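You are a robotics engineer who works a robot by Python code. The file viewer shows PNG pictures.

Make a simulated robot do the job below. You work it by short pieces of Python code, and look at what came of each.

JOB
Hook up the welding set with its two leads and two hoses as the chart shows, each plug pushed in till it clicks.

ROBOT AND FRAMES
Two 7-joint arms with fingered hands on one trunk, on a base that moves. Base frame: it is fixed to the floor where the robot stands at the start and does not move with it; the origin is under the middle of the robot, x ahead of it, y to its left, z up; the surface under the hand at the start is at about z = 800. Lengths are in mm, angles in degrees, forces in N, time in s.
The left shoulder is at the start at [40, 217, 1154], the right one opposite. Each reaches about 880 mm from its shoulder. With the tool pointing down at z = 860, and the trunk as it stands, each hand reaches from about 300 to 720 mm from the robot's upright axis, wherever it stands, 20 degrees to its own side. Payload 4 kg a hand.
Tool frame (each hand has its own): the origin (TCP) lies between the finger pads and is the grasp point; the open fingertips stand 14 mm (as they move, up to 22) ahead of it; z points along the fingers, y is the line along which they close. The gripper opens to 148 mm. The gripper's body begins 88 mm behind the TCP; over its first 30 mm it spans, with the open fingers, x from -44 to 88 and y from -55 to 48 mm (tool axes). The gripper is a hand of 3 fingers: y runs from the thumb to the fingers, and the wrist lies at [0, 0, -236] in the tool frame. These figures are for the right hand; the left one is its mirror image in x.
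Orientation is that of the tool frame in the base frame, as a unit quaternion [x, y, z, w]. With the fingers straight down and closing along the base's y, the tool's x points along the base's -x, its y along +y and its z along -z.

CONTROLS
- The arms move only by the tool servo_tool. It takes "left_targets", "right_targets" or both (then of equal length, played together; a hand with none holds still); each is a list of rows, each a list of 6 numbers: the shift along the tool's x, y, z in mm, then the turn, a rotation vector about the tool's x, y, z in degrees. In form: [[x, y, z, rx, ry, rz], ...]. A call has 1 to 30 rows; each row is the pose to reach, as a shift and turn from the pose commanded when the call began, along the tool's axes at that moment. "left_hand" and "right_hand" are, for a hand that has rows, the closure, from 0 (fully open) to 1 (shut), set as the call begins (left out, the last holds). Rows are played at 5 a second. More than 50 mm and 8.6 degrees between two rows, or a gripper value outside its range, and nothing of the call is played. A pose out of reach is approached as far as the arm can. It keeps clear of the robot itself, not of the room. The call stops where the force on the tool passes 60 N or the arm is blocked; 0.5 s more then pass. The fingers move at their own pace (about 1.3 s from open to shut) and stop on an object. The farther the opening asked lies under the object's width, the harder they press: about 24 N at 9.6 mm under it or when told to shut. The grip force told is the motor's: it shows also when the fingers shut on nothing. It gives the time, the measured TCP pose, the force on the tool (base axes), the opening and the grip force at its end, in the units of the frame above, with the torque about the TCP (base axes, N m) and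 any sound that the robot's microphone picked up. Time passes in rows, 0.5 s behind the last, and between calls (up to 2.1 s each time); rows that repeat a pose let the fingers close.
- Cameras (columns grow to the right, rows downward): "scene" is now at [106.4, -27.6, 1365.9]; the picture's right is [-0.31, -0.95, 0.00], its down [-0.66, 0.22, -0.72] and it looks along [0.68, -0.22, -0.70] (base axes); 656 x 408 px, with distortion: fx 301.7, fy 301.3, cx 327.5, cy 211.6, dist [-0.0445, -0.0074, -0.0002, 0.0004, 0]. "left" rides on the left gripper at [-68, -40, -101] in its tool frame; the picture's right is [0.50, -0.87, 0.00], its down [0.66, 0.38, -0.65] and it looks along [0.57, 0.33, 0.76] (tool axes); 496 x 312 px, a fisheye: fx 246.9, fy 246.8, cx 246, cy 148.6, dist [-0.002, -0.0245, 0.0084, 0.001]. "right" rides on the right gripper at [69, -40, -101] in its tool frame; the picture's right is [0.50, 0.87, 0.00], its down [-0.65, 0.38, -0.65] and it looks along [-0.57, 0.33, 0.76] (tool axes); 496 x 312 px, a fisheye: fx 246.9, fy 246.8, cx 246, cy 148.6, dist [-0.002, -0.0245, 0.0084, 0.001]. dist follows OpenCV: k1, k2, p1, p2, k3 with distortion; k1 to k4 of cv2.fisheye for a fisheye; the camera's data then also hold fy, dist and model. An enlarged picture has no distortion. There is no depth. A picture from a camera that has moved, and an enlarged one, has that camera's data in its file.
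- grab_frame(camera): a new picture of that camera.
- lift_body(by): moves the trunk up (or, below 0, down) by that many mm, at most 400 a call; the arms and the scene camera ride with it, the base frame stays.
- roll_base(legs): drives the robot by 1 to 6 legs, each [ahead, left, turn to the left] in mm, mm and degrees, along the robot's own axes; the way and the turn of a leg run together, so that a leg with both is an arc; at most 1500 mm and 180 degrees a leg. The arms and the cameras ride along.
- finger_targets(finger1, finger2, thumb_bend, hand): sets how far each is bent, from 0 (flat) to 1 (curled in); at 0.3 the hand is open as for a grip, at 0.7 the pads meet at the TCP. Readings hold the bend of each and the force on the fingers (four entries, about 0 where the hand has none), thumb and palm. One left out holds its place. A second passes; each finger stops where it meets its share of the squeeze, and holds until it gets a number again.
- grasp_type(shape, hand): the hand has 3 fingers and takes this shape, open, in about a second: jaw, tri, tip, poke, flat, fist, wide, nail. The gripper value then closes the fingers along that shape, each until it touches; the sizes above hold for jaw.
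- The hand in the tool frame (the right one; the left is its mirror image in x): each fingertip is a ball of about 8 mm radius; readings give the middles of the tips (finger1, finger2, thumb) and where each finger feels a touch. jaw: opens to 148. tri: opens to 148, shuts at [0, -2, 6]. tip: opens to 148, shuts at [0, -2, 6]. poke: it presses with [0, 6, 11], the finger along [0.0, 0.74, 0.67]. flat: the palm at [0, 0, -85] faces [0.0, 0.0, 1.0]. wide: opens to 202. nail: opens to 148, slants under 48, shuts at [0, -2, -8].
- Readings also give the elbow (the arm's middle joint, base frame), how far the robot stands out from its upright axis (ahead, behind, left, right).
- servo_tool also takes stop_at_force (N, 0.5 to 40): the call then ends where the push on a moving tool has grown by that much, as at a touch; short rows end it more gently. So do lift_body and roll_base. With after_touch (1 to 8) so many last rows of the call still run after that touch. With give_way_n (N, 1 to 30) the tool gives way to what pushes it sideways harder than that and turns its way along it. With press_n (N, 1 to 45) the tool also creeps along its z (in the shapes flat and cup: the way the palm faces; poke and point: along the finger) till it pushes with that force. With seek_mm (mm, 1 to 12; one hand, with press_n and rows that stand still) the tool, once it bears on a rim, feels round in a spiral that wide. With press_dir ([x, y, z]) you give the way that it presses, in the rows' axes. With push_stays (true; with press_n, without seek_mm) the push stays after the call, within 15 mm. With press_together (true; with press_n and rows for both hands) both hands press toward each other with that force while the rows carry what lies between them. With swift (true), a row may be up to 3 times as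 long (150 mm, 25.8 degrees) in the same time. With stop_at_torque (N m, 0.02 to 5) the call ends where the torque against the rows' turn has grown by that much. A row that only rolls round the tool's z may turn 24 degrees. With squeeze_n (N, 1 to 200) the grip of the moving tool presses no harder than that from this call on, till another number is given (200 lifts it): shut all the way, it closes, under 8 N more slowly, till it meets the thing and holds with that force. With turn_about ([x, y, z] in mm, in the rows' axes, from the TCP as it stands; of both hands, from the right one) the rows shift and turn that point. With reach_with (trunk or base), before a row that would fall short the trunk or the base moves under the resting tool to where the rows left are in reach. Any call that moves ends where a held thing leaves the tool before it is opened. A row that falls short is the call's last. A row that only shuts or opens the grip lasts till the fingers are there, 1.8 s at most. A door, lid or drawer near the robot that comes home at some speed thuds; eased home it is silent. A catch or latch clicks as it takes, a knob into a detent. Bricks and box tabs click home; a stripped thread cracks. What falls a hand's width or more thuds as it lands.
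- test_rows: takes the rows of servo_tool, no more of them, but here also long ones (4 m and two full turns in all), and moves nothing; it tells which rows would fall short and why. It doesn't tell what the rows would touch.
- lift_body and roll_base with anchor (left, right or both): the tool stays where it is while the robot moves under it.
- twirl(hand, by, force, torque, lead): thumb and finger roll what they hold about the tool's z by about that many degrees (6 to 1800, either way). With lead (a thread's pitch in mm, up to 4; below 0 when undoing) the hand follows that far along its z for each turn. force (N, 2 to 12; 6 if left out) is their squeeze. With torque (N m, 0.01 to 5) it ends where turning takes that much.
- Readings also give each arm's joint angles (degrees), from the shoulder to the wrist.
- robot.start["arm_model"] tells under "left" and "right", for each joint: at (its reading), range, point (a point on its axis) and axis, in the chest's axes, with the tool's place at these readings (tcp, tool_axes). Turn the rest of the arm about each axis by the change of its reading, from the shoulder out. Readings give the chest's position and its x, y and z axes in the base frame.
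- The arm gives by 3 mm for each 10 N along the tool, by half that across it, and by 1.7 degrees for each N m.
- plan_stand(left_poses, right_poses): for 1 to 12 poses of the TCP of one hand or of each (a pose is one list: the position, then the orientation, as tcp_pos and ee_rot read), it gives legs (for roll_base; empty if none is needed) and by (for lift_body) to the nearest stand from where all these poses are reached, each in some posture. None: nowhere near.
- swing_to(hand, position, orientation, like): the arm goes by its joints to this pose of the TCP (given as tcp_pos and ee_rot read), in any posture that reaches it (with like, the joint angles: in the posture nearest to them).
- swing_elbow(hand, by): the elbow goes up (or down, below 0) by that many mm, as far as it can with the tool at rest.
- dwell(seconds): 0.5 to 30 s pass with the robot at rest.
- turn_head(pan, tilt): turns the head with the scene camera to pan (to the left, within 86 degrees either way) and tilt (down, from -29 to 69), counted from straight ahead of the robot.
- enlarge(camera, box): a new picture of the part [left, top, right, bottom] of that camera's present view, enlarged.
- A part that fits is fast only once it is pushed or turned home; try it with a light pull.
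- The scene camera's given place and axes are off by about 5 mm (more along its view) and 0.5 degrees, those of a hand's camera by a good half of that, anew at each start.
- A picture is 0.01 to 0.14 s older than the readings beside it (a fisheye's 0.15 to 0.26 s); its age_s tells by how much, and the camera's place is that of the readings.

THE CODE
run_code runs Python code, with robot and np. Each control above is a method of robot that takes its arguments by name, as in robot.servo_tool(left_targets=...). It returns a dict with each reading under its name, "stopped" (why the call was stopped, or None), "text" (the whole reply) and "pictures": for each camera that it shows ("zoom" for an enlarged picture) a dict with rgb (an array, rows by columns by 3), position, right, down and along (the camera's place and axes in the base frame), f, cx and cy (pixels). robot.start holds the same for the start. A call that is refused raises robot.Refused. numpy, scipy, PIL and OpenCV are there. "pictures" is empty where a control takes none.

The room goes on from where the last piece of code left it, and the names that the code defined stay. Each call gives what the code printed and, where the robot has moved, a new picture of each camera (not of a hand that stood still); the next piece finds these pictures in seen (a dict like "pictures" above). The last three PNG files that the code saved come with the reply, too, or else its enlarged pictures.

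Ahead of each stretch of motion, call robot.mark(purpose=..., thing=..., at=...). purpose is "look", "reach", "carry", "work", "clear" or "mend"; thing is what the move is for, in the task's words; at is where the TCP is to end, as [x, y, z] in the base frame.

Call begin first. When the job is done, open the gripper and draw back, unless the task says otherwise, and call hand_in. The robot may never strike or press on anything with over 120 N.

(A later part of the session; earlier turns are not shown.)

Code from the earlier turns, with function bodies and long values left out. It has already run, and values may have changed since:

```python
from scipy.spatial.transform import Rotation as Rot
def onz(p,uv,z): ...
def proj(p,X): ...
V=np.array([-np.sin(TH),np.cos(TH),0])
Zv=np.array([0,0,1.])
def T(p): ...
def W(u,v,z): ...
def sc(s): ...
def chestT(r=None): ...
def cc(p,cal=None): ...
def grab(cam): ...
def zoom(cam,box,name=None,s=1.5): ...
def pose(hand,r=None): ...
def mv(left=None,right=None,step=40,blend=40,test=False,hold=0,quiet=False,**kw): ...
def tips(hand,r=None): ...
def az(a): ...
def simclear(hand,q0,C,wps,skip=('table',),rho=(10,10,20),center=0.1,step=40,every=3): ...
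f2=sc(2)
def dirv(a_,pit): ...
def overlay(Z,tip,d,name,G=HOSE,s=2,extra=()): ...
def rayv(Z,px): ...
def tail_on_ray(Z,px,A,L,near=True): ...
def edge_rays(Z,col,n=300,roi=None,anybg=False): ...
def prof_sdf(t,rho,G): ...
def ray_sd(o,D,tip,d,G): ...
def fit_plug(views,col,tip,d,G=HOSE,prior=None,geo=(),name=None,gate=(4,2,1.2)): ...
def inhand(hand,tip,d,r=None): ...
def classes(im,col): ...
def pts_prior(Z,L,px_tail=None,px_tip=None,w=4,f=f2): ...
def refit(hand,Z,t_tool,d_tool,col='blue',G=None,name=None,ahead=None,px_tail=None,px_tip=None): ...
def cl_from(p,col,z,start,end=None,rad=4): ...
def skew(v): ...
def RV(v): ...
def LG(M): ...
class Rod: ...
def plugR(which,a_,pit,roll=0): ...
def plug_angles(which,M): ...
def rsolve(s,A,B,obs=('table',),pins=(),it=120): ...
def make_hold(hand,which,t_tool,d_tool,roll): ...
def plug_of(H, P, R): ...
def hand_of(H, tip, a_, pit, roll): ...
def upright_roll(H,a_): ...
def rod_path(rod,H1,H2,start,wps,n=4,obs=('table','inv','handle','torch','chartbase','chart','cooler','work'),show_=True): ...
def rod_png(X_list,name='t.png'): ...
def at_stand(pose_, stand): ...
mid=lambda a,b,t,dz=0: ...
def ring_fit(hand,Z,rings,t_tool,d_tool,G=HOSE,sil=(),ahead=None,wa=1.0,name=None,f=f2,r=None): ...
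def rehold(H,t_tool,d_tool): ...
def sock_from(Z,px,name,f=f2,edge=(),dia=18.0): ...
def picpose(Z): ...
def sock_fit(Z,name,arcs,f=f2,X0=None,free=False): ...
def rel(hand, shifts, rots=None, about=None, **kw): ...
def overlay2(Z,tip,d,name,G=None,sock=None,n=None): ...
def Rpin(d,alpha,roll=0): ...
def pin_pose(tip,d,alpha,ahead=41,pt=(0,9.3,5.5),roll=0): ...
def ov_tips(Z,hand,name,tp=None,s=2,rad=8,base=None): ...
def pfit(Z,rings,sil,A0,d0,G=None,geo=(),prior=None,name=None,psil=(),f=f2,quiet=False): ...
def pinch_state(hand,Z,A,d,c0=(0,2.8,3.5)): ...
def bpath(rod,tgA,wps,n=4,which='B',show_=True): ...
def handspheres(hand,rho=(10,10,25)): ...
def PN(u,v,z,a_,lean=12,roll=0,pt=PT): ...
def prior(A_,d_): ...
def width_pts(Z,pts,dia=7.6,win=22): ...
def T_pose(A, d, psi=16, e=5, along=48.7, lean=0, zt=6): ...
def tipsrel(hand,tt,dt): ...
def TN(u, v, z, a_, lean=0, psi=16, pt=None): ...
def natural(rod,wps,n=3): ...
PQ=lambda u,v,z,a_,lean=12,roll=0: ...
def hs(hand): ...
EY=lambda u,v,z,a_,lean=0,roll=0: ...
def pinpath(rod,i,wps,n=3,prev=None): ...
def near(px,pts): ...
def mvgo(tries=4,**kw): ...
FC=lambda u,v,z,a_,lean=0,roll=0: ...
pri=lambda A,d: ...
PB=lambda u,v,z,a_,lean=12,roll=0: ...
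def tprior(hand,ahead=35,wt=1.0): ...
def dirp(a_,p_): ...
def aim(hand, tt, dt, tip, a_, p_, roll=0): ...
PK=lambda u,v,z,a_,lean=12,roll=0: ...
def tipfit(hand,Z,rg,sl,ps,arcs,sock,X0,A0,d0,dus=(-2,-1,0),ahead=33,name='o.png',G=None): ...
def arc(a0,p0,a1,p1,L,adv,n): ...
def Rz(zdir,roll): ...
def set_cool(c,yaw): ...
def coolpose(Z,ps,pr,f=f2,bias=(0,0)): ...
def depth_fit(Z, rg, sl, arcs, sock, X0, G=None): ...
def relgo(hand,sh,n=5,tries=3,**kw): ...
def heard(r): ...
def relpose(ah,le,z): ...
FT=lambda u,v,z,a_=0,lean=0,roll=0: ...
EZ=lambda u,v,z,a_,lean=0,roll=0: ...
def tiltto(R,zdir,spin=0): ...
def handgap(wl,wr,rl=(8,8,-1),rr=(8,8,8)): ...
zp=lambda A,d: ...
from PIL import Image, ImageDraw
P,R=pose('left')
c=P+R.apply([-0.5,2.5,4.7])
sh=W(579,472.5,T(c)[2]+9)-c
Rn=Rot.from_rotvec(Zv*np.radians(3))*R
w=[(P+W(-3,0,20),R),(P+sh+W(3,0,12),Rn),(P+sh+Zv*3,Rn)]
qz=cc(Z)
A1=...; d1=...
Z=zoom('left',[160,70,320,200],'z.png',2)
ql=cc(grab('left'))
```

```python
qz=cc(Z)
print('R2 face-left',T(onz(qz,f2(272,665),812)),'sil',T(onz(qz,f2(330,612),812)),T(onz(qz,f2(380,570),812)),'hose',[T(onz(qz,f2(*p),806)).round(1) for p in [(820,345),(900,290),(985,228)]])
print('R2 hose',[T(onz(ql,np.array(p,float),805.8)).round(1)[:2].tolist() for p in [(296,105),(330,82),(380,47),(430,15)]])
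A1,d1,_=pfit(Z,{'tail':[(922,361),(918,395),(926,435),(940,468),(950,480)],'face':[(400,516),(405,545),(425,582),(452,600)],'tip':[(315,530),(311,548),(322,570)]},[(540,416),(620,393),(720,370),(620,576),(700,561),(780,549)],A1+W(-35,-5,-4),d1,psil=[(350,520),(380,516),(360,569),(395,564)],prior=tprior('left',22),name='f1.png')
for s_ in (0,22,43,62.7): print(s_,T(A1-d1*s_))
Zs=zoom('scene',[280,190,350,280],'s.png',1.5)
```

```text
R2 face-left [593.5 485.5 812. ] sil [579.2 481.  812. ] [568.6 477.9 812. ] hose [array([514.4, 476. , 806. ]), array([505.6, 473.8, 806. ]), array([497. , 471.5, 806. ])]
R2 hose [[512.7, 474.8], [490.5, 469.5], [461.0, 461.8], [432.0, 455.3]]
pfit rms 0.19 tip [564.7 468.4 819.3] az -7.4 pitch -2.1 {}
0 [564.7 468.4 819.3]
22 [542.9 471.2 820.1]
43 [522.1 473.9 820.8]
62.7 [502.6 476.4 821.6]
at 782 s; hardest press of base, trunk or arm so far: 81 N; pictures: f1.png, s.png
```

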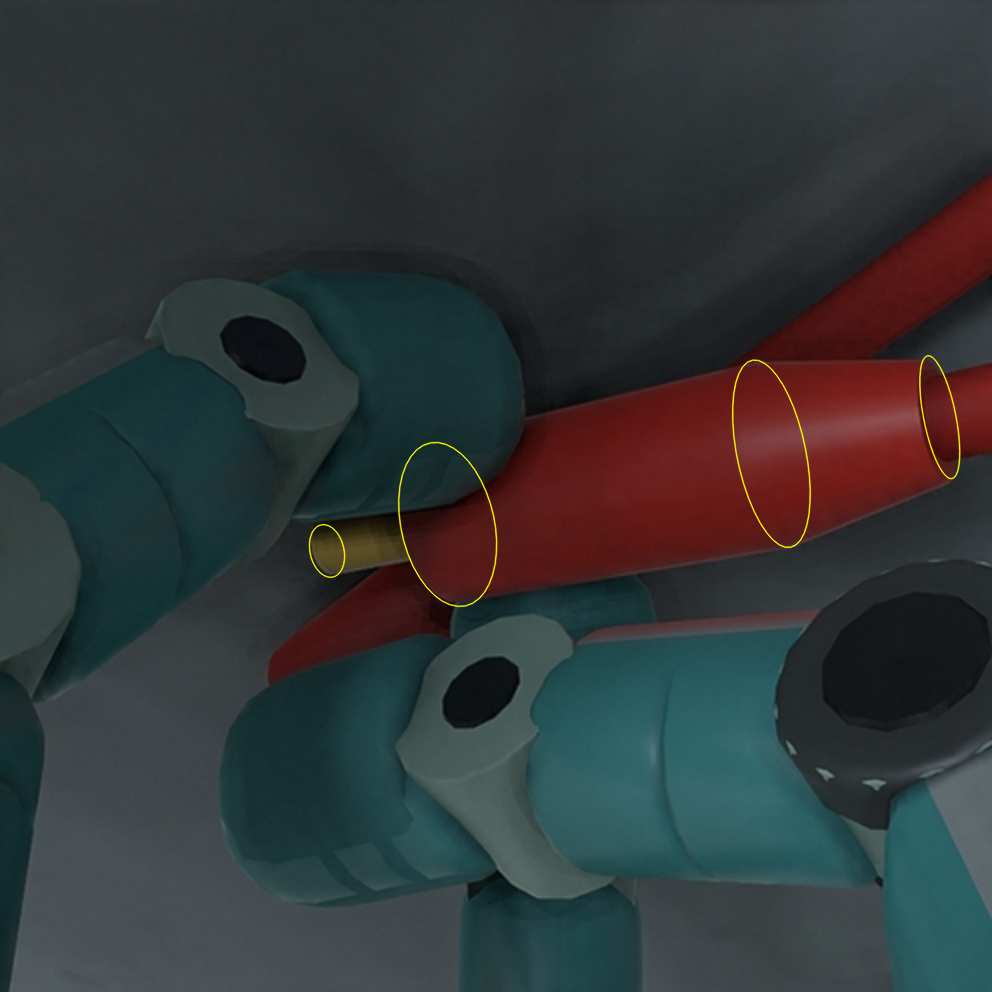

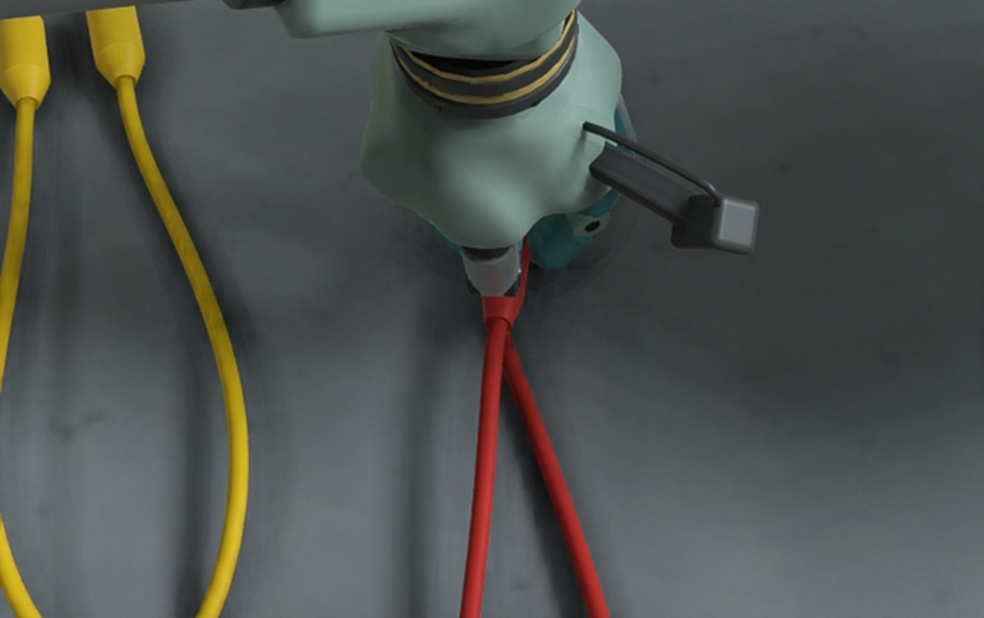

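```python
r=rel('left',[W(0,1,2),W(0,3,2),W(0,3,2)])
last=robot.finger_targets(finger1=0.635,finger2=0.635,hand='left'); hs('left'); print([T(t) for t in tips('left')])
Z=zoom('left',[160,70,320,200],'z.png',2)
```

```text
moved [-1.7  2.3  0.8] | None | heard None | F [-0.8 -0.4  3.3]
   left bend [0.67, 0.69, 0.93] ff [9.6, 13.1, 0.0, 0.0, 0.0] tips [[-14.4, 2.3, 5.3], [10.8, 4.4, 2.9], [0.8, 22.2, -20.8]] touch [[-9.6, 1.6, 5.2], [5.6, 4.6, 6.4], None] force [-0.8 -0.4  3.3] tq [ 31.1 -32.1  40. ]
   left bend [0.63, 0.63, 0.92] ff [1.0, 2.5, 0.0, 0.0, 0.0] tips [[-19.1, 10.0, 6.6], [19.4, 9.7, 5.7], [0.8, 22.2, -20.8]] touch [[-11.7, 9.7, 6.9], [15.1, 14.0, 16.0], None] force [-0.5  0.9  1.8] tq [ 37.6 -19.6   0. ]
[array([548.6, 456.3, 819.6]), array([551.3, 494.7, 820.5]), array([555.4, 475.6, 849.2])]
at 786 s; hardest press of base, trunk or arm so far: 81 N; pictures: scene, left, z.png
```

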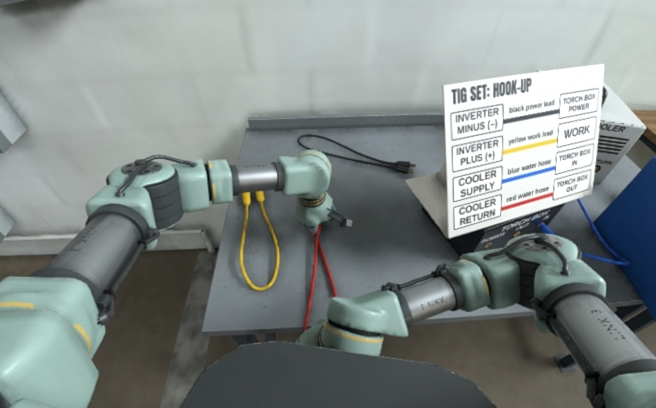

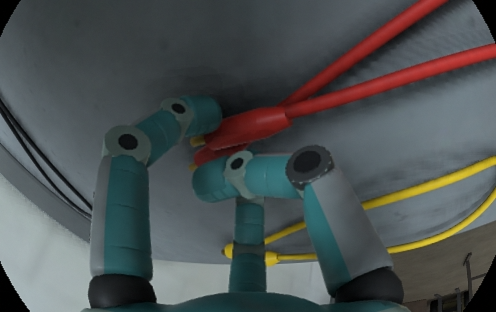

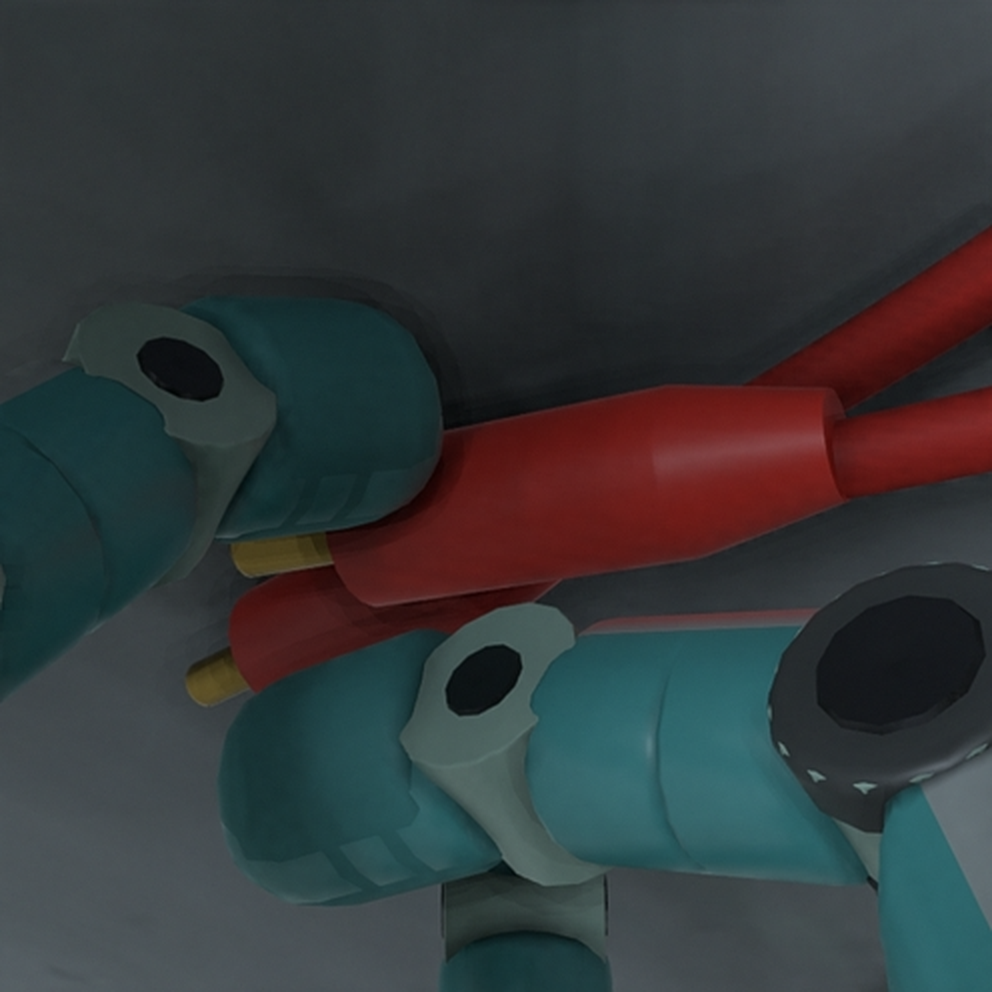

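```python
A1,d1,_=pfit(Z,{'tail':[(830,389),(823,420),(828,455),(838,487),(847,498)],'face':[(328,535),(333,560),(350,590),(374,605)],'tip':[(233,545),(232,556),(243,575)]},[(460,428),(540,412),(640,390),(480,591),(580,575),(680,560)],A1,d1,psil=[(270,540),(305,536),(280,573),(320,567)],prior=lambda A,d:[(pose('left')[1].inv().apply(A-d*22-pose('left')[0])[0]+3.7)*.5],name='f1.png')
for s_ in (0,22,43,62.7): print(s_,T(A1-d1*s_))
qz=cc(Z); ql=cc(grab('left'))
print('R2 tip',T(onz(qz,f2(203,684),810)),'hose',[T(onz(qz,f2(*p),806)).round(1) for p in [(820,378),(900,328),(985,278)]])
print('R2 hose',[T(onz(ql,np.array(p,float),805.8)).round(1)[:2].tolist() for p in [(296,97),(330,74),(380,39),(425,10)]])
A2,d2,_=pfit(Z,{'face':[(240,600),(230,630),(236,665),(255,692)],'tip':[(190,670),(187,688),(200,706)]},[(280,580),(310,570)],W(597,487,810),az(13),psil=[(210,656),(225,649),(225,700),(243,692)],prior=lambda A,d:[(A-d*30)[2]-809.5,d[2]*30-1,(d@V-0.2)*8],name='f2.png')
for s_ in (0,22,48,62.7): print(s_,T(A2-d2*s_))
```

```text
pfit rms 0.54 tip [573.9 468.9 818.8] az -11.7 pitch 1.9 {}
0 [573.9 468.9 818.8]
22 [552.4 473.4 818.1]
43 [531.8 477.6 817.5]
62.7 [512.6 481.6 816.8]
R2 tip [607.6 489.  810. ] hose [array([515.8, 482.3, 806. ]), array([506.9, 480.5, 806. ]), array([498.5, 479. , 806. ])]
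R2 hose [[509.4, 473.0], [487.9, 468.2], [458.9, 461.0], [433.0, 455.3]]
pfit rms 0.40 tip [607.3 488.8 810.5] az 2.4 pitch 2.0 {}
0 [607.3 488.8 810.5]
22 [585.3 487.9 809.8]
48 [559.4 486.8 808.9]
62.7 [544.7 486.2 808.4]
at 789 s; hardest press of base, trunk or arm so far: 81 N; pictures: f1.png, f2.png
```

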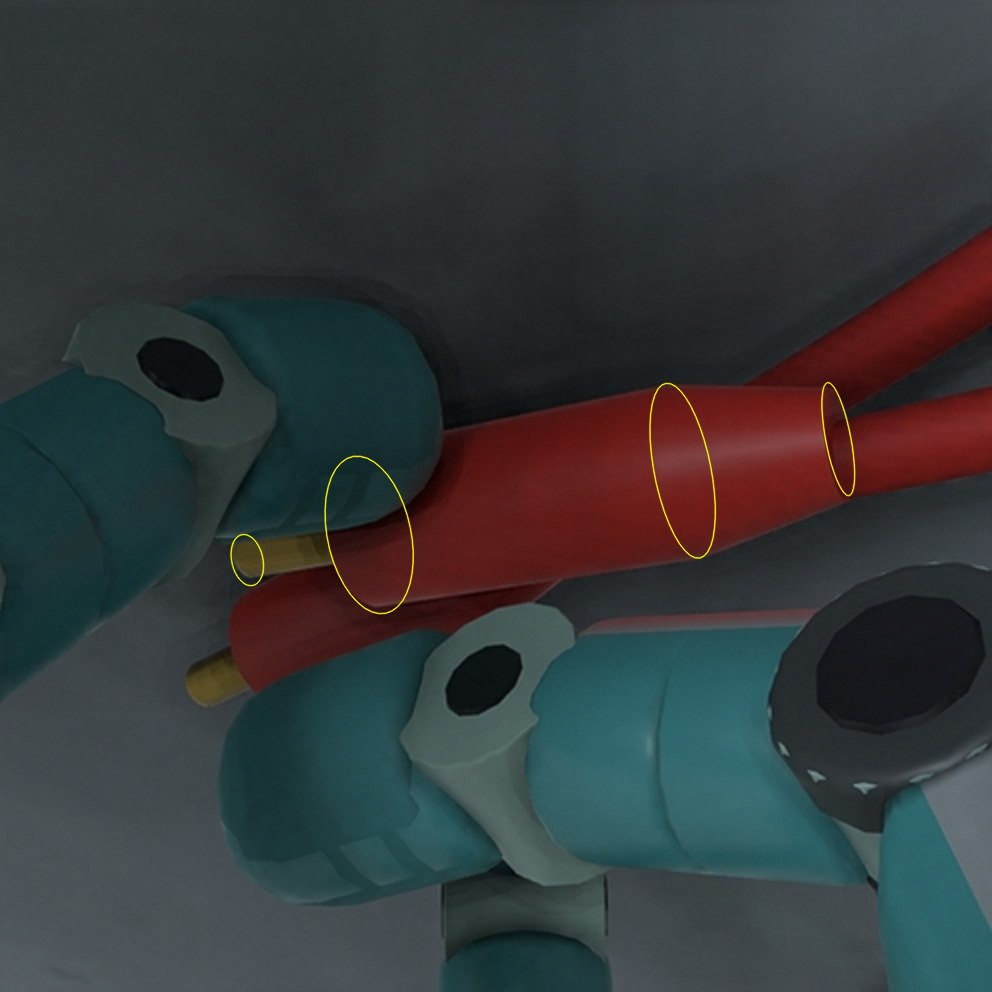

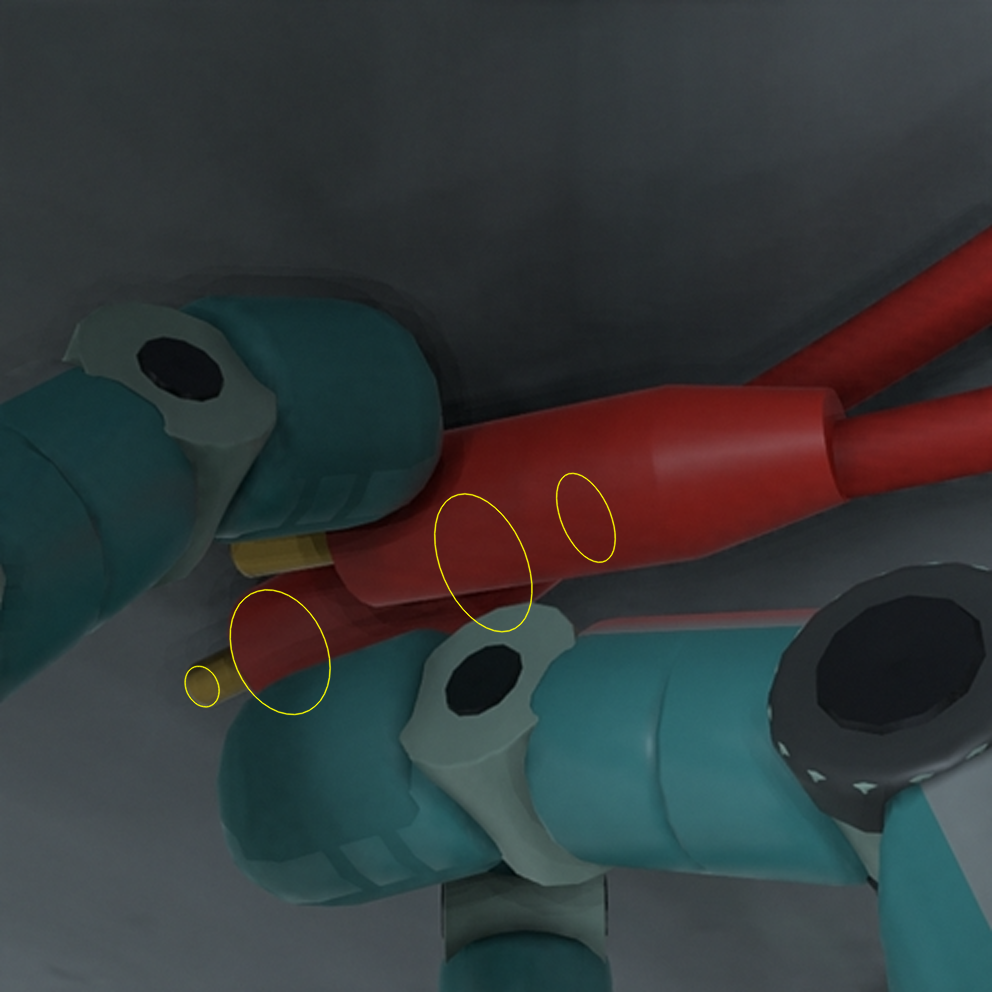

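```python
Z=zoom('left',[160,70,320,200],'z.png',2)
Zs=zoom('scene',[250,190,390,390],'s.png',1.5)
```

```text
at 790 s; hardest press of base, trunk or arm so far: 81 N; pictures: z.png, s.png
```

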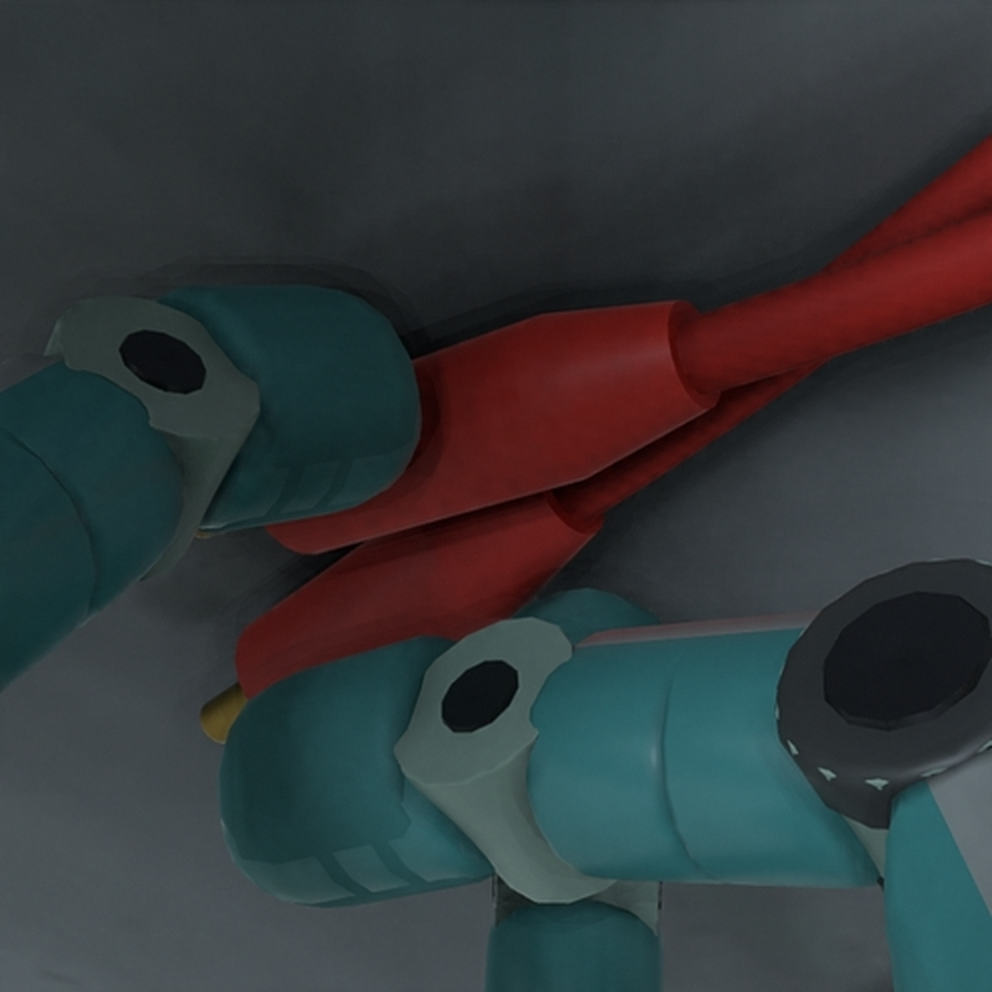

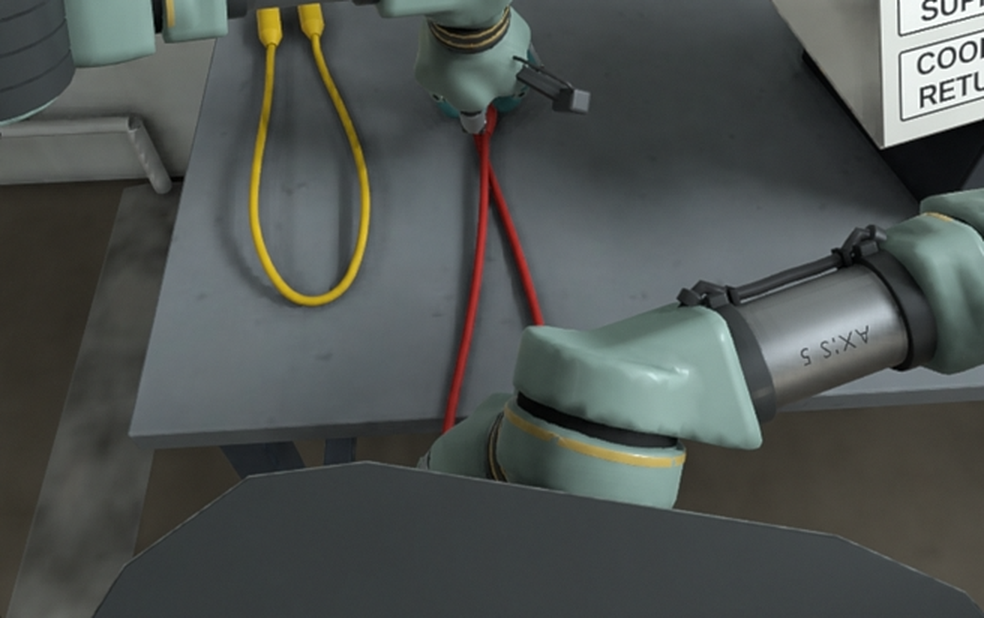

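```python
Rp_=grab('right'); Image.fromarray(Rp_['rgb']).resize((1240,780),Image.LANCZOS).save('r.png')
Lp=grab('left'); Image.fromarray(Lp['rgb']).resize((1240,780),Image.LANCZOS).save('l.png')
qs=cc(Zs)
print('left leg',[T(onz(qs,sc(1.5)(*p),807)).round()[:2].tolist() for p in [(486,180),(480,260),(466,340),(451,425)]])
print('right leg',[T(onz(qs,sc(1.5)(*p),806)).round()[:2].tolist() for p in [(497,190),(520,255),(538,320)]])
print('edge',[T(onz(qs,sc(1.5)(*p),801.5)).round()[:2].tolist() for p in [(130,435),(440,420),(900,385)]])
P,R=pose('right'); print([T(R.apply(e)).round(2) for e in np.eye(3)], T(Rp_['position']))
```

```text
left leg [[475.0, 471.0], [400.0, 476.0], [334.0, 486.0], [272.0, 496.0]]
right leg [[466.0, 462.0], [404.0, 445.0], [348.0, 433.0]]
edge [[274.0, 718.0], [278.0, 504.0], [293.0, 177.0]]
[array([-0.7, -0.6, -0.3]), array([-0.7,  0.7,  0.1]), array([ 0.1,  0.3, -0.9])] [178.5 383.7 882.2]
at 790 s; hardest press of base, trunk or arm so far: 81 N; pictures: r.png, l.png
```

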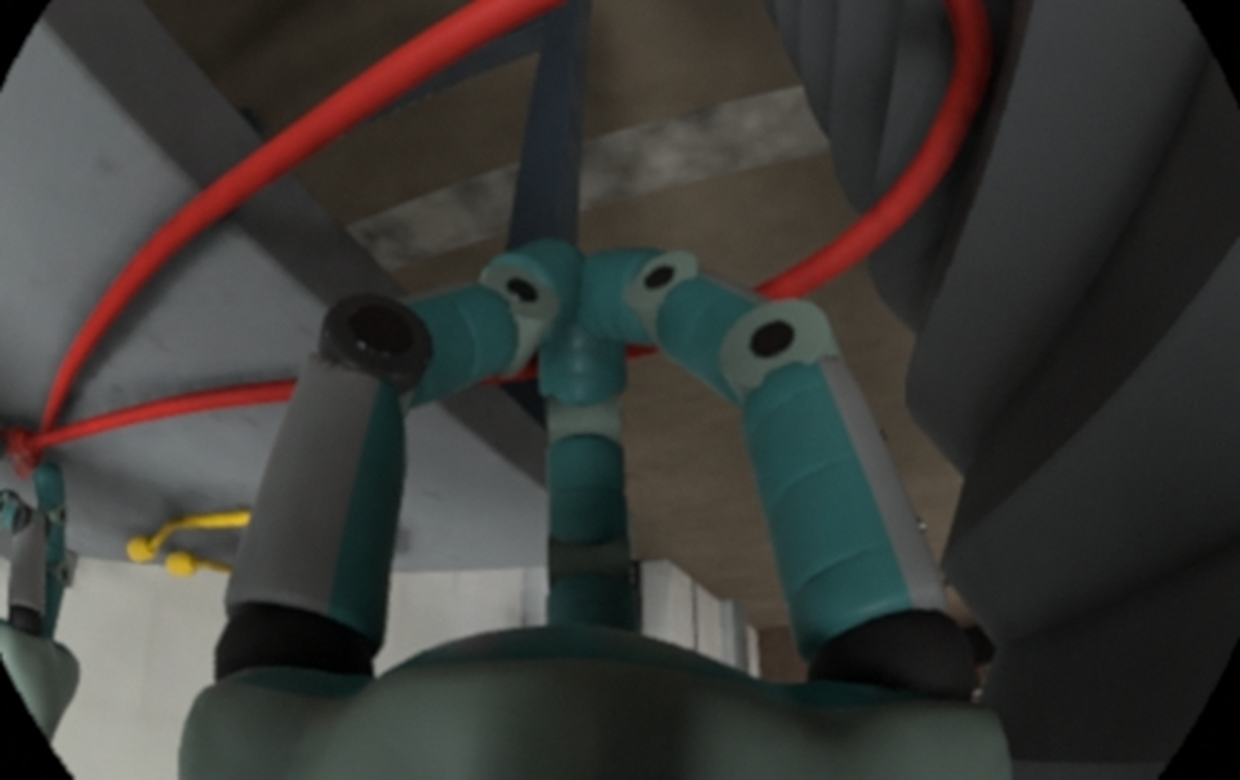

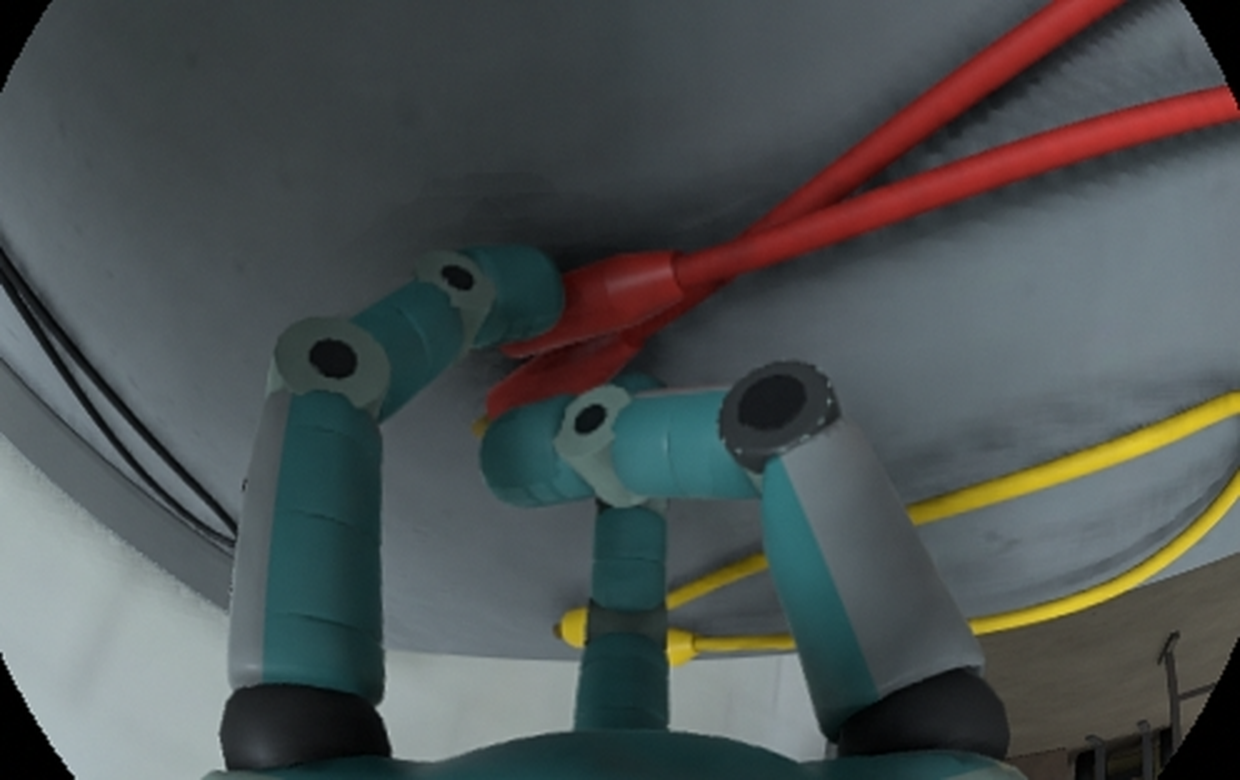

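```python
from scipy.interpolate import splprep, splev
def redmask(rgb):
    a=rgb.astype(float); return (a[...,0]>1.6*a[...,1]+10)&(a[...,0]>1.6*a[...,2]+10)
def centre_line(pic,pts,hw=8,mask=redmask,n=40):
    # refine a polyline (pixels) to the middle of the coloured band
    from scipy.ndimage import map_coordinates
    pts=np.array(pts,float); tck,_=splprep(pts.T,s=0,k=min(2,len(pts)-1)); t=np.linspace(0,1,n); X=np.array(splev(t,tck)).T; D=np.array(splev(t,tck,der=1)).T; D/=np.linalg.norm(D,axis=1)[:,None]; N=np.c_[-D[:,1],D[:,0]]
    M=mask(pic['rgb']).astype(float); s_=np.linspace(-hw,hw,81); out=[]
    for x,n_ in zip(X,N):
        p=x+s_[:,None]*n_; w=map_coordinates(M,[p[:,1],p[:,0]],order=1)
        if w.sum()>2: out.append(x+n_*(w@s_)/w.sum())
    return np.array(out)
def two_view(pa,ca,pb,cb,every=3):
    qa,qb=cc(pa),cc(pb); out=[]
    for p in ca[::every]:
        best=None
        for z in np.arange(780,860,0.25):
            X=onz(qa,p,z); u_=np.array(proj(qb,X)).ravel()[:2]; seg=cb[1:]-cb[:-1]; t=np.clip(((u_-cb[:-1])*seg).sum(1)/(seg**2).sum(1),0,1); dd=np.linalg.norm(cb[:-1]+t[:,None]*seg-u_,axis=1).min()
            if best is None or dd<best[0]: best=(dd,X)
        if best[0]<0.6: out.append(T(best[1]))
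    return np.array(out)
cs=centre_line(Zs,[sc(1.5)(*p) for p in [(486,190),(480,260),(466,340),(451,420)]],hw=7)
cl=centre_line(Lp,np.array([(860,218),(1000,165),(1130,124),(1230,102)])/2.5,hw=11)
cr=centre_line(Rp_,np.array([(70,430),(150,410),(220,398),(290,390)])/2.5,hw=7)
print(two_view(Zs,cs,Lp,cl).round(1)); print(two_view(Zs,cs,Rp_,cr).round(1))
```

```text
[[456.7 469.  819.2]
 [442.8 472.4 814.5]
 [426.7 473.8 813.5]
 [410.8 475.  813. ]]
[[447.  472.6 808. ]
 [430.6 473.9 807.2]
 [414.9 475.2 806.2]
 [400.1 477.7 804.5]
 [384.8 479.  804.2]
 [370.5 481.2 803. ]
 [356.2 483.4 802.5]
 [342.5 485.9 801.8]
 [329.  488.3 801.5]
 [316.1 490.9 800.5]]
at 790 s; hardest press of base, trunk or arm so far: 81 N; pictures: none, as the robot has not moved
```

```python
C=chestT(last); qL=np.array(last['left_joint angles'],float); qR=np.array(last['right_joint angles'],float); Pr,Rr=pose('right')
qr=cc(Rp_)
for z in (800,790): print(z,[T(onz(qr,np.array(p)/2.5,z)).round()[:2].tolist() for p in [(215,200),(350,100),(520,5),(965,10),(950,130),(880,225),(780,288),(640,351),(500,377)]])
for vr in (420,400,380):
  for ln in (0.3,0.5):
    for roll in (0,-12,12):
        wl_=EZ(245,vr+85,800,-8,0,roll); print(vr,ln,roll,handgap(wl_,(W(205,vr,795),tiltto(Rr,W(0.1,ln,-1))),rl=(18,18,-1)), T(wl_[1].apply([0,0,1])).round(2))
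```

```text
800 [[276.0, 424.0], [234.0, 419.0], [201.0, 415.0], [134.0, 431.0], [136.0, 456.0], [150.0, 479.0], [173.0, 494.0], [210.0, 508.0], [250.0, 508.0]]
790 [[288.0, 429.0], [241.0, 423.0], [203.0, 418.0], [129.0, 436.0], [131.0, 465.0], [147.0, 490.0], [173.0, 507.0], [214.0, 523.0], [258.0, 523.0]]
420 0.3 0 (-7, 'cam', 'finger') [ 0.  0. -1.]
420 0.3 -12 (12, 'cam', 'finger') [-0.  -0.2 -1. ]
420 0.3 12 (-16, 'cam', 'body') [ 0.   0.2 -1. ]
420 0.5 0 (6, 'cam', 'finger') [ 0.  0. -1.]
420 0.5 -12 (28, 'cam', 'finger') [-0.  -0.2 -1. ]
420 0.5 12 (-4, 'cam', 'finger') [ 0.   0.2 -1. ]
400 0.3 0 (-7, 'cam', 'finger') [ 0.  0. -1.]
400 0.3 -12 (12, 'cam', 'finger') [-0.  -0.2 -1. ]
400 0.3 12 (-16, 'cam', 'body') [ 0.   0.2 -1. ]
400 0.5 0 (6, 'cam', 'finger') [ 0.  0. -1.]
400 0.5 -12 (28, 'cam', 'finger') [-0.  -0.2 -1. ]
400 0.5 12 (-4, 'cam', 'finger') [ 0.   0.2 -1. ]
380 0.3 0 (-7, 'cam', 'finger') [ 0.  0. -1.]
380 0.3 -12 (12, 'cam', 'finger') [-0.  -0.2 -1. ]
380 0.3 12 (-16, 'cam', 'body') [ 0.   0.2 -1. ]
380 0.5 0 (6, 'cam', 'finger') [ 0.  0. -1.]
380 0.5 -12 (28, 'cam', 'finger') [-0.  -0.2 -1. ]
380 0.5 12 (-4, 'cam', 'finger') [ 0.   0.2 -1. ]
at 790 s; hardest press of base, trunk or arm so far: 81 N; pictures: none, as the robot has not moved
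```

```python
Rn4=tiltto(Rr,W(0.12,0.5,-1))
P,R=pose('left')
wl=[(P+Zv*25,R),FT(400,490,865,-8,5,-6),FT(252,504,835,-8,0,-10)]
wr=[(W(210,460,800),tiltto(Rr,W(0.1,0.4,-1))),(W(210,420,793),Rn4),(W(210,419,793),Rn4)]
simclear('left',qL,C,wl+[EZ(245,504,800,-8,0,-10)],rho=(18,18,-1),every=6); simclear('right',qR,C,wr,rho=(8,8,8),every=2)
print(handgap(wl[-1],wr[-1],rl=(18,18,-1)),handgap(EZ(245,504,800,-8,0,-10),wr[-1],rl=(18,18,-1)))
r=mv(left=wl,right=wr,step=35,blend=25,test=True)
```

```text
0 tcp [534. 477. 843.] err 0 q [ 74.  23. -93.  80.  89. -86.  93.] mg 46 elb [ 355.  725. 1135.] [(173, 'chartbase', 'cam'), (201, 'chart', 'cam')]
6 tcp [320. 499. 856.] err 0 q [ 72.  36. -98. 123.  92. -90. 119.] mg 21 elb [ 332.  808. 1134.] [(264, 'chartbase', 'finger'), (267, 'chart', 'finger')]
10 tcp [241. 504. 794.] err 0 q [  61.   36. -101.  129.   77.  -88.  125.] mg 15 elb [ 305.  813. 1074.] [(309, 'chartbase', 'finger'), (312, 'chart', 'finger')]
worst (173, 'chartbase', 'cam', 0)
0 tcp [210. 450. 799.] err 0 q [  61.   22. -107.  126. -159.   75.  129.] mg 5 elb [ 206.   83. 1058.] [(161, 'chart', 'fore'), (163, 'chartbase', 'fore')]
1 tcp [210. 419. 793.] err 0 q [  59.   30. -106.  127. -158.   66.  126.] mg 6 elb [ 176.   41. 1059.] [(181, 'chart', 'fore'), (183, 'chartbase', 'fore')]
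worst (161, 'chart', 'fore', 0)
(34, 'finger', 'finger') (25, 'cam', 'finger')
11 rows; every row is in reach
left fingertips at the last pose, as now bent (base frame): [[384.0, 385.0, 836.0], [393.0, 423.0, 831.0], [404.0, 402.0, 861.0]]
right fingertips at the last pose, as now bent (base frame): [[327.0, 337.0, 786.0], [335.0, 340.0, 789.0], [334.0, 331.0, 783.0]]
at 790 s; hardest press of base, trunk or arm so far: 81 N; pictures: scene
```

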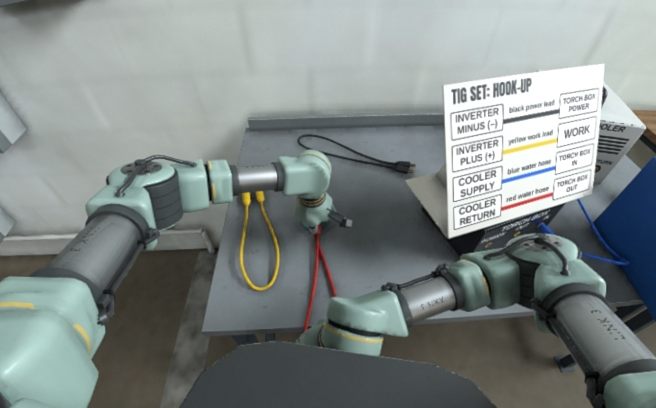

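```python
wl=[(P+Zv*25,R),FT(400,490,865,-8,5,-6),FT(252,505,832,-8,0,-13)]
wr=[(W(210,460,802),tiltto(Rr,W(0.1,0.42,-1))),(W(210,430,797),Rn4),(W(210,429,797),Rn4)]
print(handgap(wl[-1],wr[-1],rl=(18,18,-1)),handgap(EZ(245,504,800,-8,0,-13),wr[-1],rl=(18,18,-1)))
robot.mark(purpose='mend',thing='red hose',at=[float(x) for x in EZ(245,504,800,-8,0,-13)[0]])
r=mvgo(left=wl,right=wr,step=35,blend=25,hold=1); hs('left'); hs('right')
Lp=grab('left'); Image.fromarray(Lp['rgb']).resize((1240,780),Image.LANCZOS).save('l.png')
Rp_=grab('right'); Image.fromarray(Rp_['rgb']).resize((1240,780),Image.LANCZOS).save('r.png')
print([T(t) for t in tips('left')])
```

```text
(27, 'finger', 'finger') (21, 'cam', 'finger')
left at [243.5 502.9 836.1] err [ 2.2 -5.  -1.7] deg 0.3 elbow [ 312.9  826.7 1102.7] q [64.9, 39.1, -99.4, 134.3, 81.3, -87.2, 126.1]
right at [210.3 428.4 796.5] err [ 0.3 -0.6 -0.5] deg 0.7 elbow [ 178.9   48.1 1052.5] q [58.8, 28.6, -105.6, 127.6, -160.0, 69.3, 127.0]
t 793.5 stopped: None | base [-72. 467.] -10.5 | L [243.5 502.9 836.1] F [0.1 0.4 0. ] | R [210.3 428.4 796.5] F [ 1.3  0.6 -0.2]
   left bend [0.63, 0.63, 0.92] ff [0.0, 0.0, 0.1, 0.0, 0.2] tips [[-17.9, 10.6, 5.4], [17.6, 11.3, 6.7], [0.8, 22.2, -20.8]] touch None force [0.1 0.4 0. ] tq [-31.6   0.5 -10. ]
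   right bend [0.72, 0.71, 0.7] ff [0.0, 0.0, 0.1, 0.0, 0.1] tips [[2.8, -0.6, 4.5], [-6.7, -0.9, 5.5], [0.0, -9.8, 6.8]] touch None force [ 1.3  0.6 -0.2] tq [ -0.5 -31.6  50. ]
[array([251.4, 483. , 834.9]), array([256.9, 516.8, 825.5]), array([266.3, 505.3, 856.1])]
at 793 s; hardest press of base, trunk or arm so far: 81 N; pictures: scene, right, left, l.png, r.png
```

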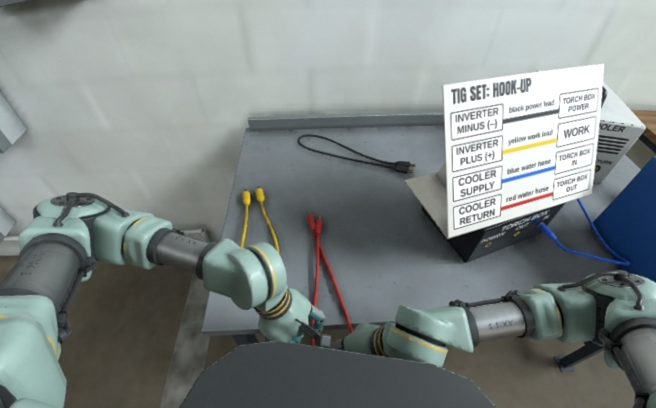

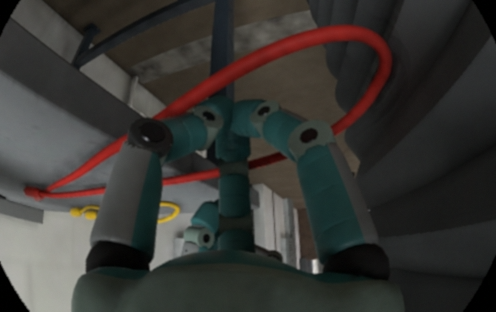

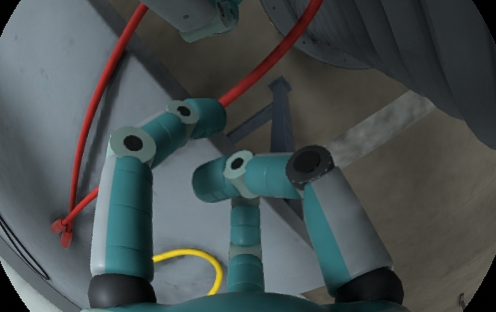

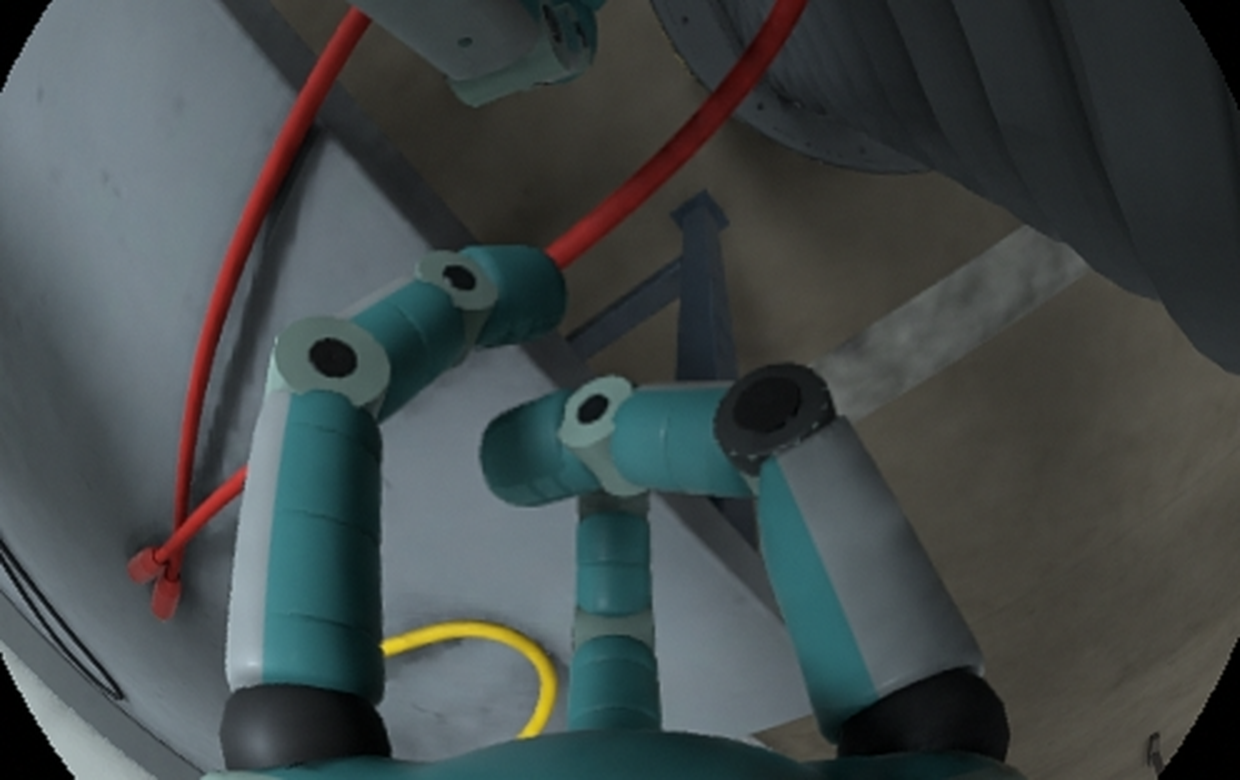

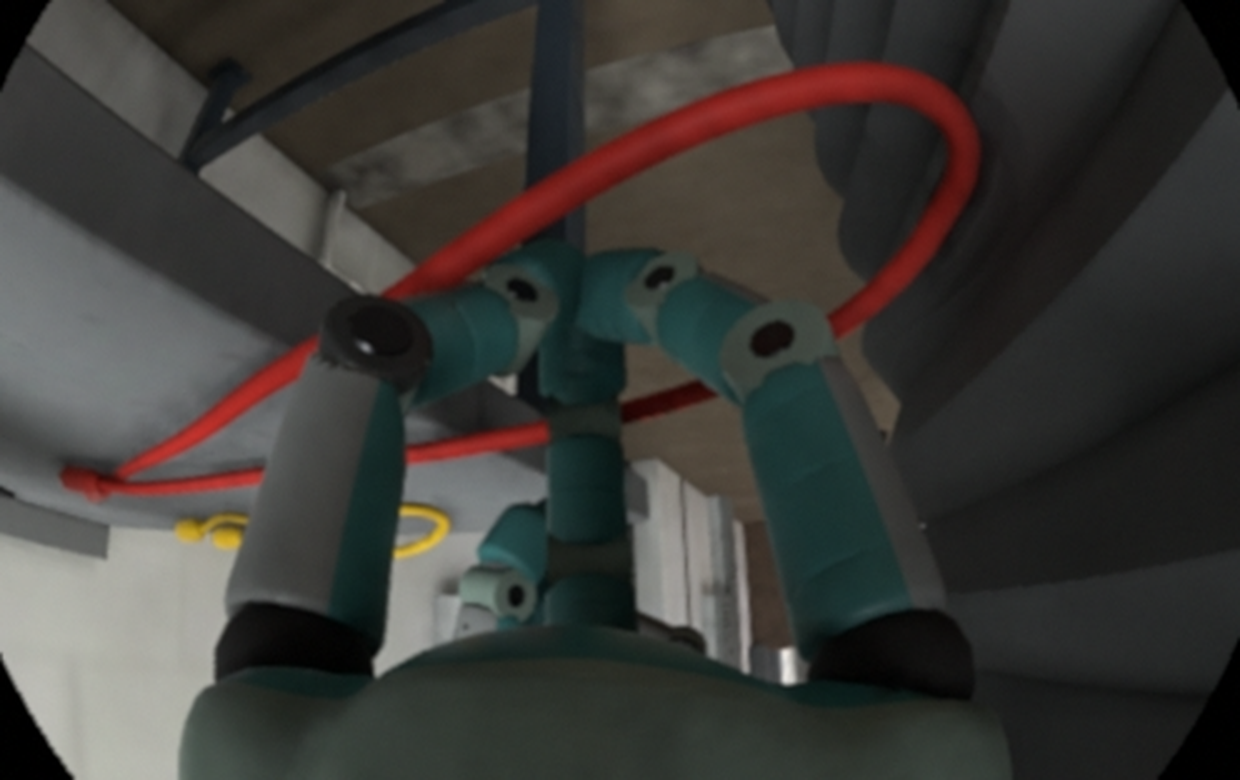

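```python
cl=centre_line(Lp,np.array([(565,250),(640,190),(715,110),(790,12)])/2.5,hw=10,n=18)
cr=centre_line(Rp_,np.array([(410,453),(540,433),(630,410),(710,390),(850,315),(925,245),(960,160)])/2.5,hw=8,n=80)
print(two_view(Lp,cl,Rp_,cr,every=1).round(1))
ql=cc(Lp); print('edge',[T(onz(ql,np.array(p)/2.5,801.5)).round()[:2].tolist() for p in [(215,5),(420,235),(540,360),(775,620)]])
qr=cc(Rp_); print([T(onz(qr,np.array(p)/2.5,z)).round()[:2].tolist() for p,z in [((430,275),800),((560,190),795),((700,112),790),((860,80),783),((960,160),780)]])
```

```text
[[252.1 482.5 801.8]
 [247.3 482.7 800.8]
 [242.5 482.5 799.8]
 [237.5 482.2 799.5]
 [232.6 481.5 799.5]
 [227.7 481.2 799.2]
 [223.  480.5 799.2]
 [218.2 479.9 799.2]
 [213.5 479.4 799. ]
 [208.9 478.3 798.5]
 [204.2 477.3 798.2]
 [199.7 476.  797.8]
 [195.  474.9 798.2]
 [190.4 473.7 797.2]
 [185.8 472.1 796.5]
 [181.2 470.2 795.8]
 [176.5 468.3 795. ]
 [172.  465.9 794.8]]
edge [[286.0, 356.0], [282.0, 455.0], [279.0, 503.0], [279.0, 636.0]]
[[229.0, 391.0], [202.0, 384.0], [179.0, 379.0], [153.0, 385.0], [130.0, 413.0]]
at 793 s; hardest press of base, trunk or arm so far: 81 N; pictures: none, as the robot has not moved
```

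```python
wr0=pose('right')
for a_ in (0,-12):
  for roll in (-13,-22,-30):
    for dv in (0,-12):
        print(a_,roll,dv,handgap(EZ(246,482.6,800,a_,0,roll),(wr0[0]+W(0,dv,0),wr0[1]),rl=(18,18,-1)))
simclear('left',np.array(last['left_joint angles'],float),chestT(last),[EZ(246,482.6,800,-8,0,-22)],rho=(18,18,-1),every=6)
print([T(EZ(246,482.6,800,-8,0,-22)[0]+EZ(246,482.6,800,-8,0,-22)[1].apply(s_[:3])).round() for s_ in handspheres('left',(18,18,-1))[:12]])
```

```text
0 -13 0 (-4, 'cam', 'finger')
0 -13 -12 (5, 'cam', 'finger')
0 -22 0 (14, 'cam', 'finger')
0 -22 -12 (24, 'cam', 'finger')
0 -30 0 (27, 'finger', 'finger')
0 -30 -12 (33, 'finger', 'finger')
-12 -13 0 (8, 'cam', 'finger')
-12 -13 -12 (17, 'cam', 'finger')
-12 -22 0 (20, 'finger', 'finger')
-12 -22 -12 (23, 'finger', 'finger')
-12 -30 0 (22, 'finger', 'finger')
-12 -30 -12 (27, 'finger', 'finger')
0 tcp [242. 492. 813.] err 0 q [ 59.  40. -97. 131.  75. -80. 119.] mg 13 elb [ 293.  838. 1075.] [(298, 'chartbase', 'finger'), (301, 'chart', 'finger')]
1 tcp [242. 481. 794.] err 0 q [ 55.  41. -96. 127.  71. -74. 113.] mg 17 elb [ 281.  843. 1058.] [(296, 'chartbase', 'finger'), (299, 'chart', 'finger')]
worst (296, 'chartbase', 'finger', 1)
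[array([248., 463., 795.]), array([254., 459., 816.]), array([258., 456., 831.]), array([262., 453., 846.]), array([262., 467., 868.]), array([261., 483., 895.]), array([252., 492., 783.]), array([261., 508., 796.]), array([267., 519., 806.]), array([273., 531., 815.]), array([271., 536., 840.]), array([270., 544., 870.])]
at 793 s; hardest press of base, trunk or arm so far: 81 N; pictures: none, as the robot has not moved
```

```python
w=[EZ(243,493,825,-6,0,-22),EZ(242,482.6,799,-6,0,-22)]
r=mvgo(left=w,step=12,blend=6,hold=1,stop_at_force=5); hs('left'); print([T(t) for t in tips('left')])
Z=zoom('left',[140,70,320,220],'z0.png',2)
if not r['stopped']:
    last=robot.finger_targets(finger1=0.73,finger2=0.73,thumb_bend=1.0,hand='left'); hs('left')
    Z=zoom('left',[140,70,320,220],'z.png',2)
```

```text
left at [237.3 481.9 794.7] err [-0.5  1.1  1.3] deg 0.1 elbow [ 275.4  846.1 1057.2] q [53.8, 41.1, -96.1, 129.5, 68.0, -74.8, 117.6]
t 795.9 stopped: None | base [-72. 467.] -10.5 | L [237.3 481.9 794.7] F [-0.9 -0.5 -0.8] | R [210.3 428.4 796.5] F [1.8 0.6 0. ]
   left bend [0.63, 0.63, 0.9] ff [0.1, 0.1, 0.1, 0.1, 0.1] tips [[-17.9, 10.6, 5.4], [17.6, 11.3, 6.7], [0.8, 22.2, -20.8]] touch None force [-0.9 -0.5 -0.8] tq [-31.1  32.1 -10. ]
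[array([245.9, 462.2, 796.4]), array([250. , 494.4, 781.9]), array([260.2, 488. , 813.7])]
   left bend [0.71, 0.71, 1.0] ff [0.0, 0.0, 0.0, 0.0, 0.0] tips [[-6.1, 1.9, 2.9], [5.7, 2.0, 4.6], [1.4, 27.2, -40.2]] touch None force [ 1.  -0.2 -0.5] tq [-12.5   6.5  10. ]
at 797 s; hardest press of base, trunk or arm so far: 81 N; pictures: scene, left, z0.png, z.png
```

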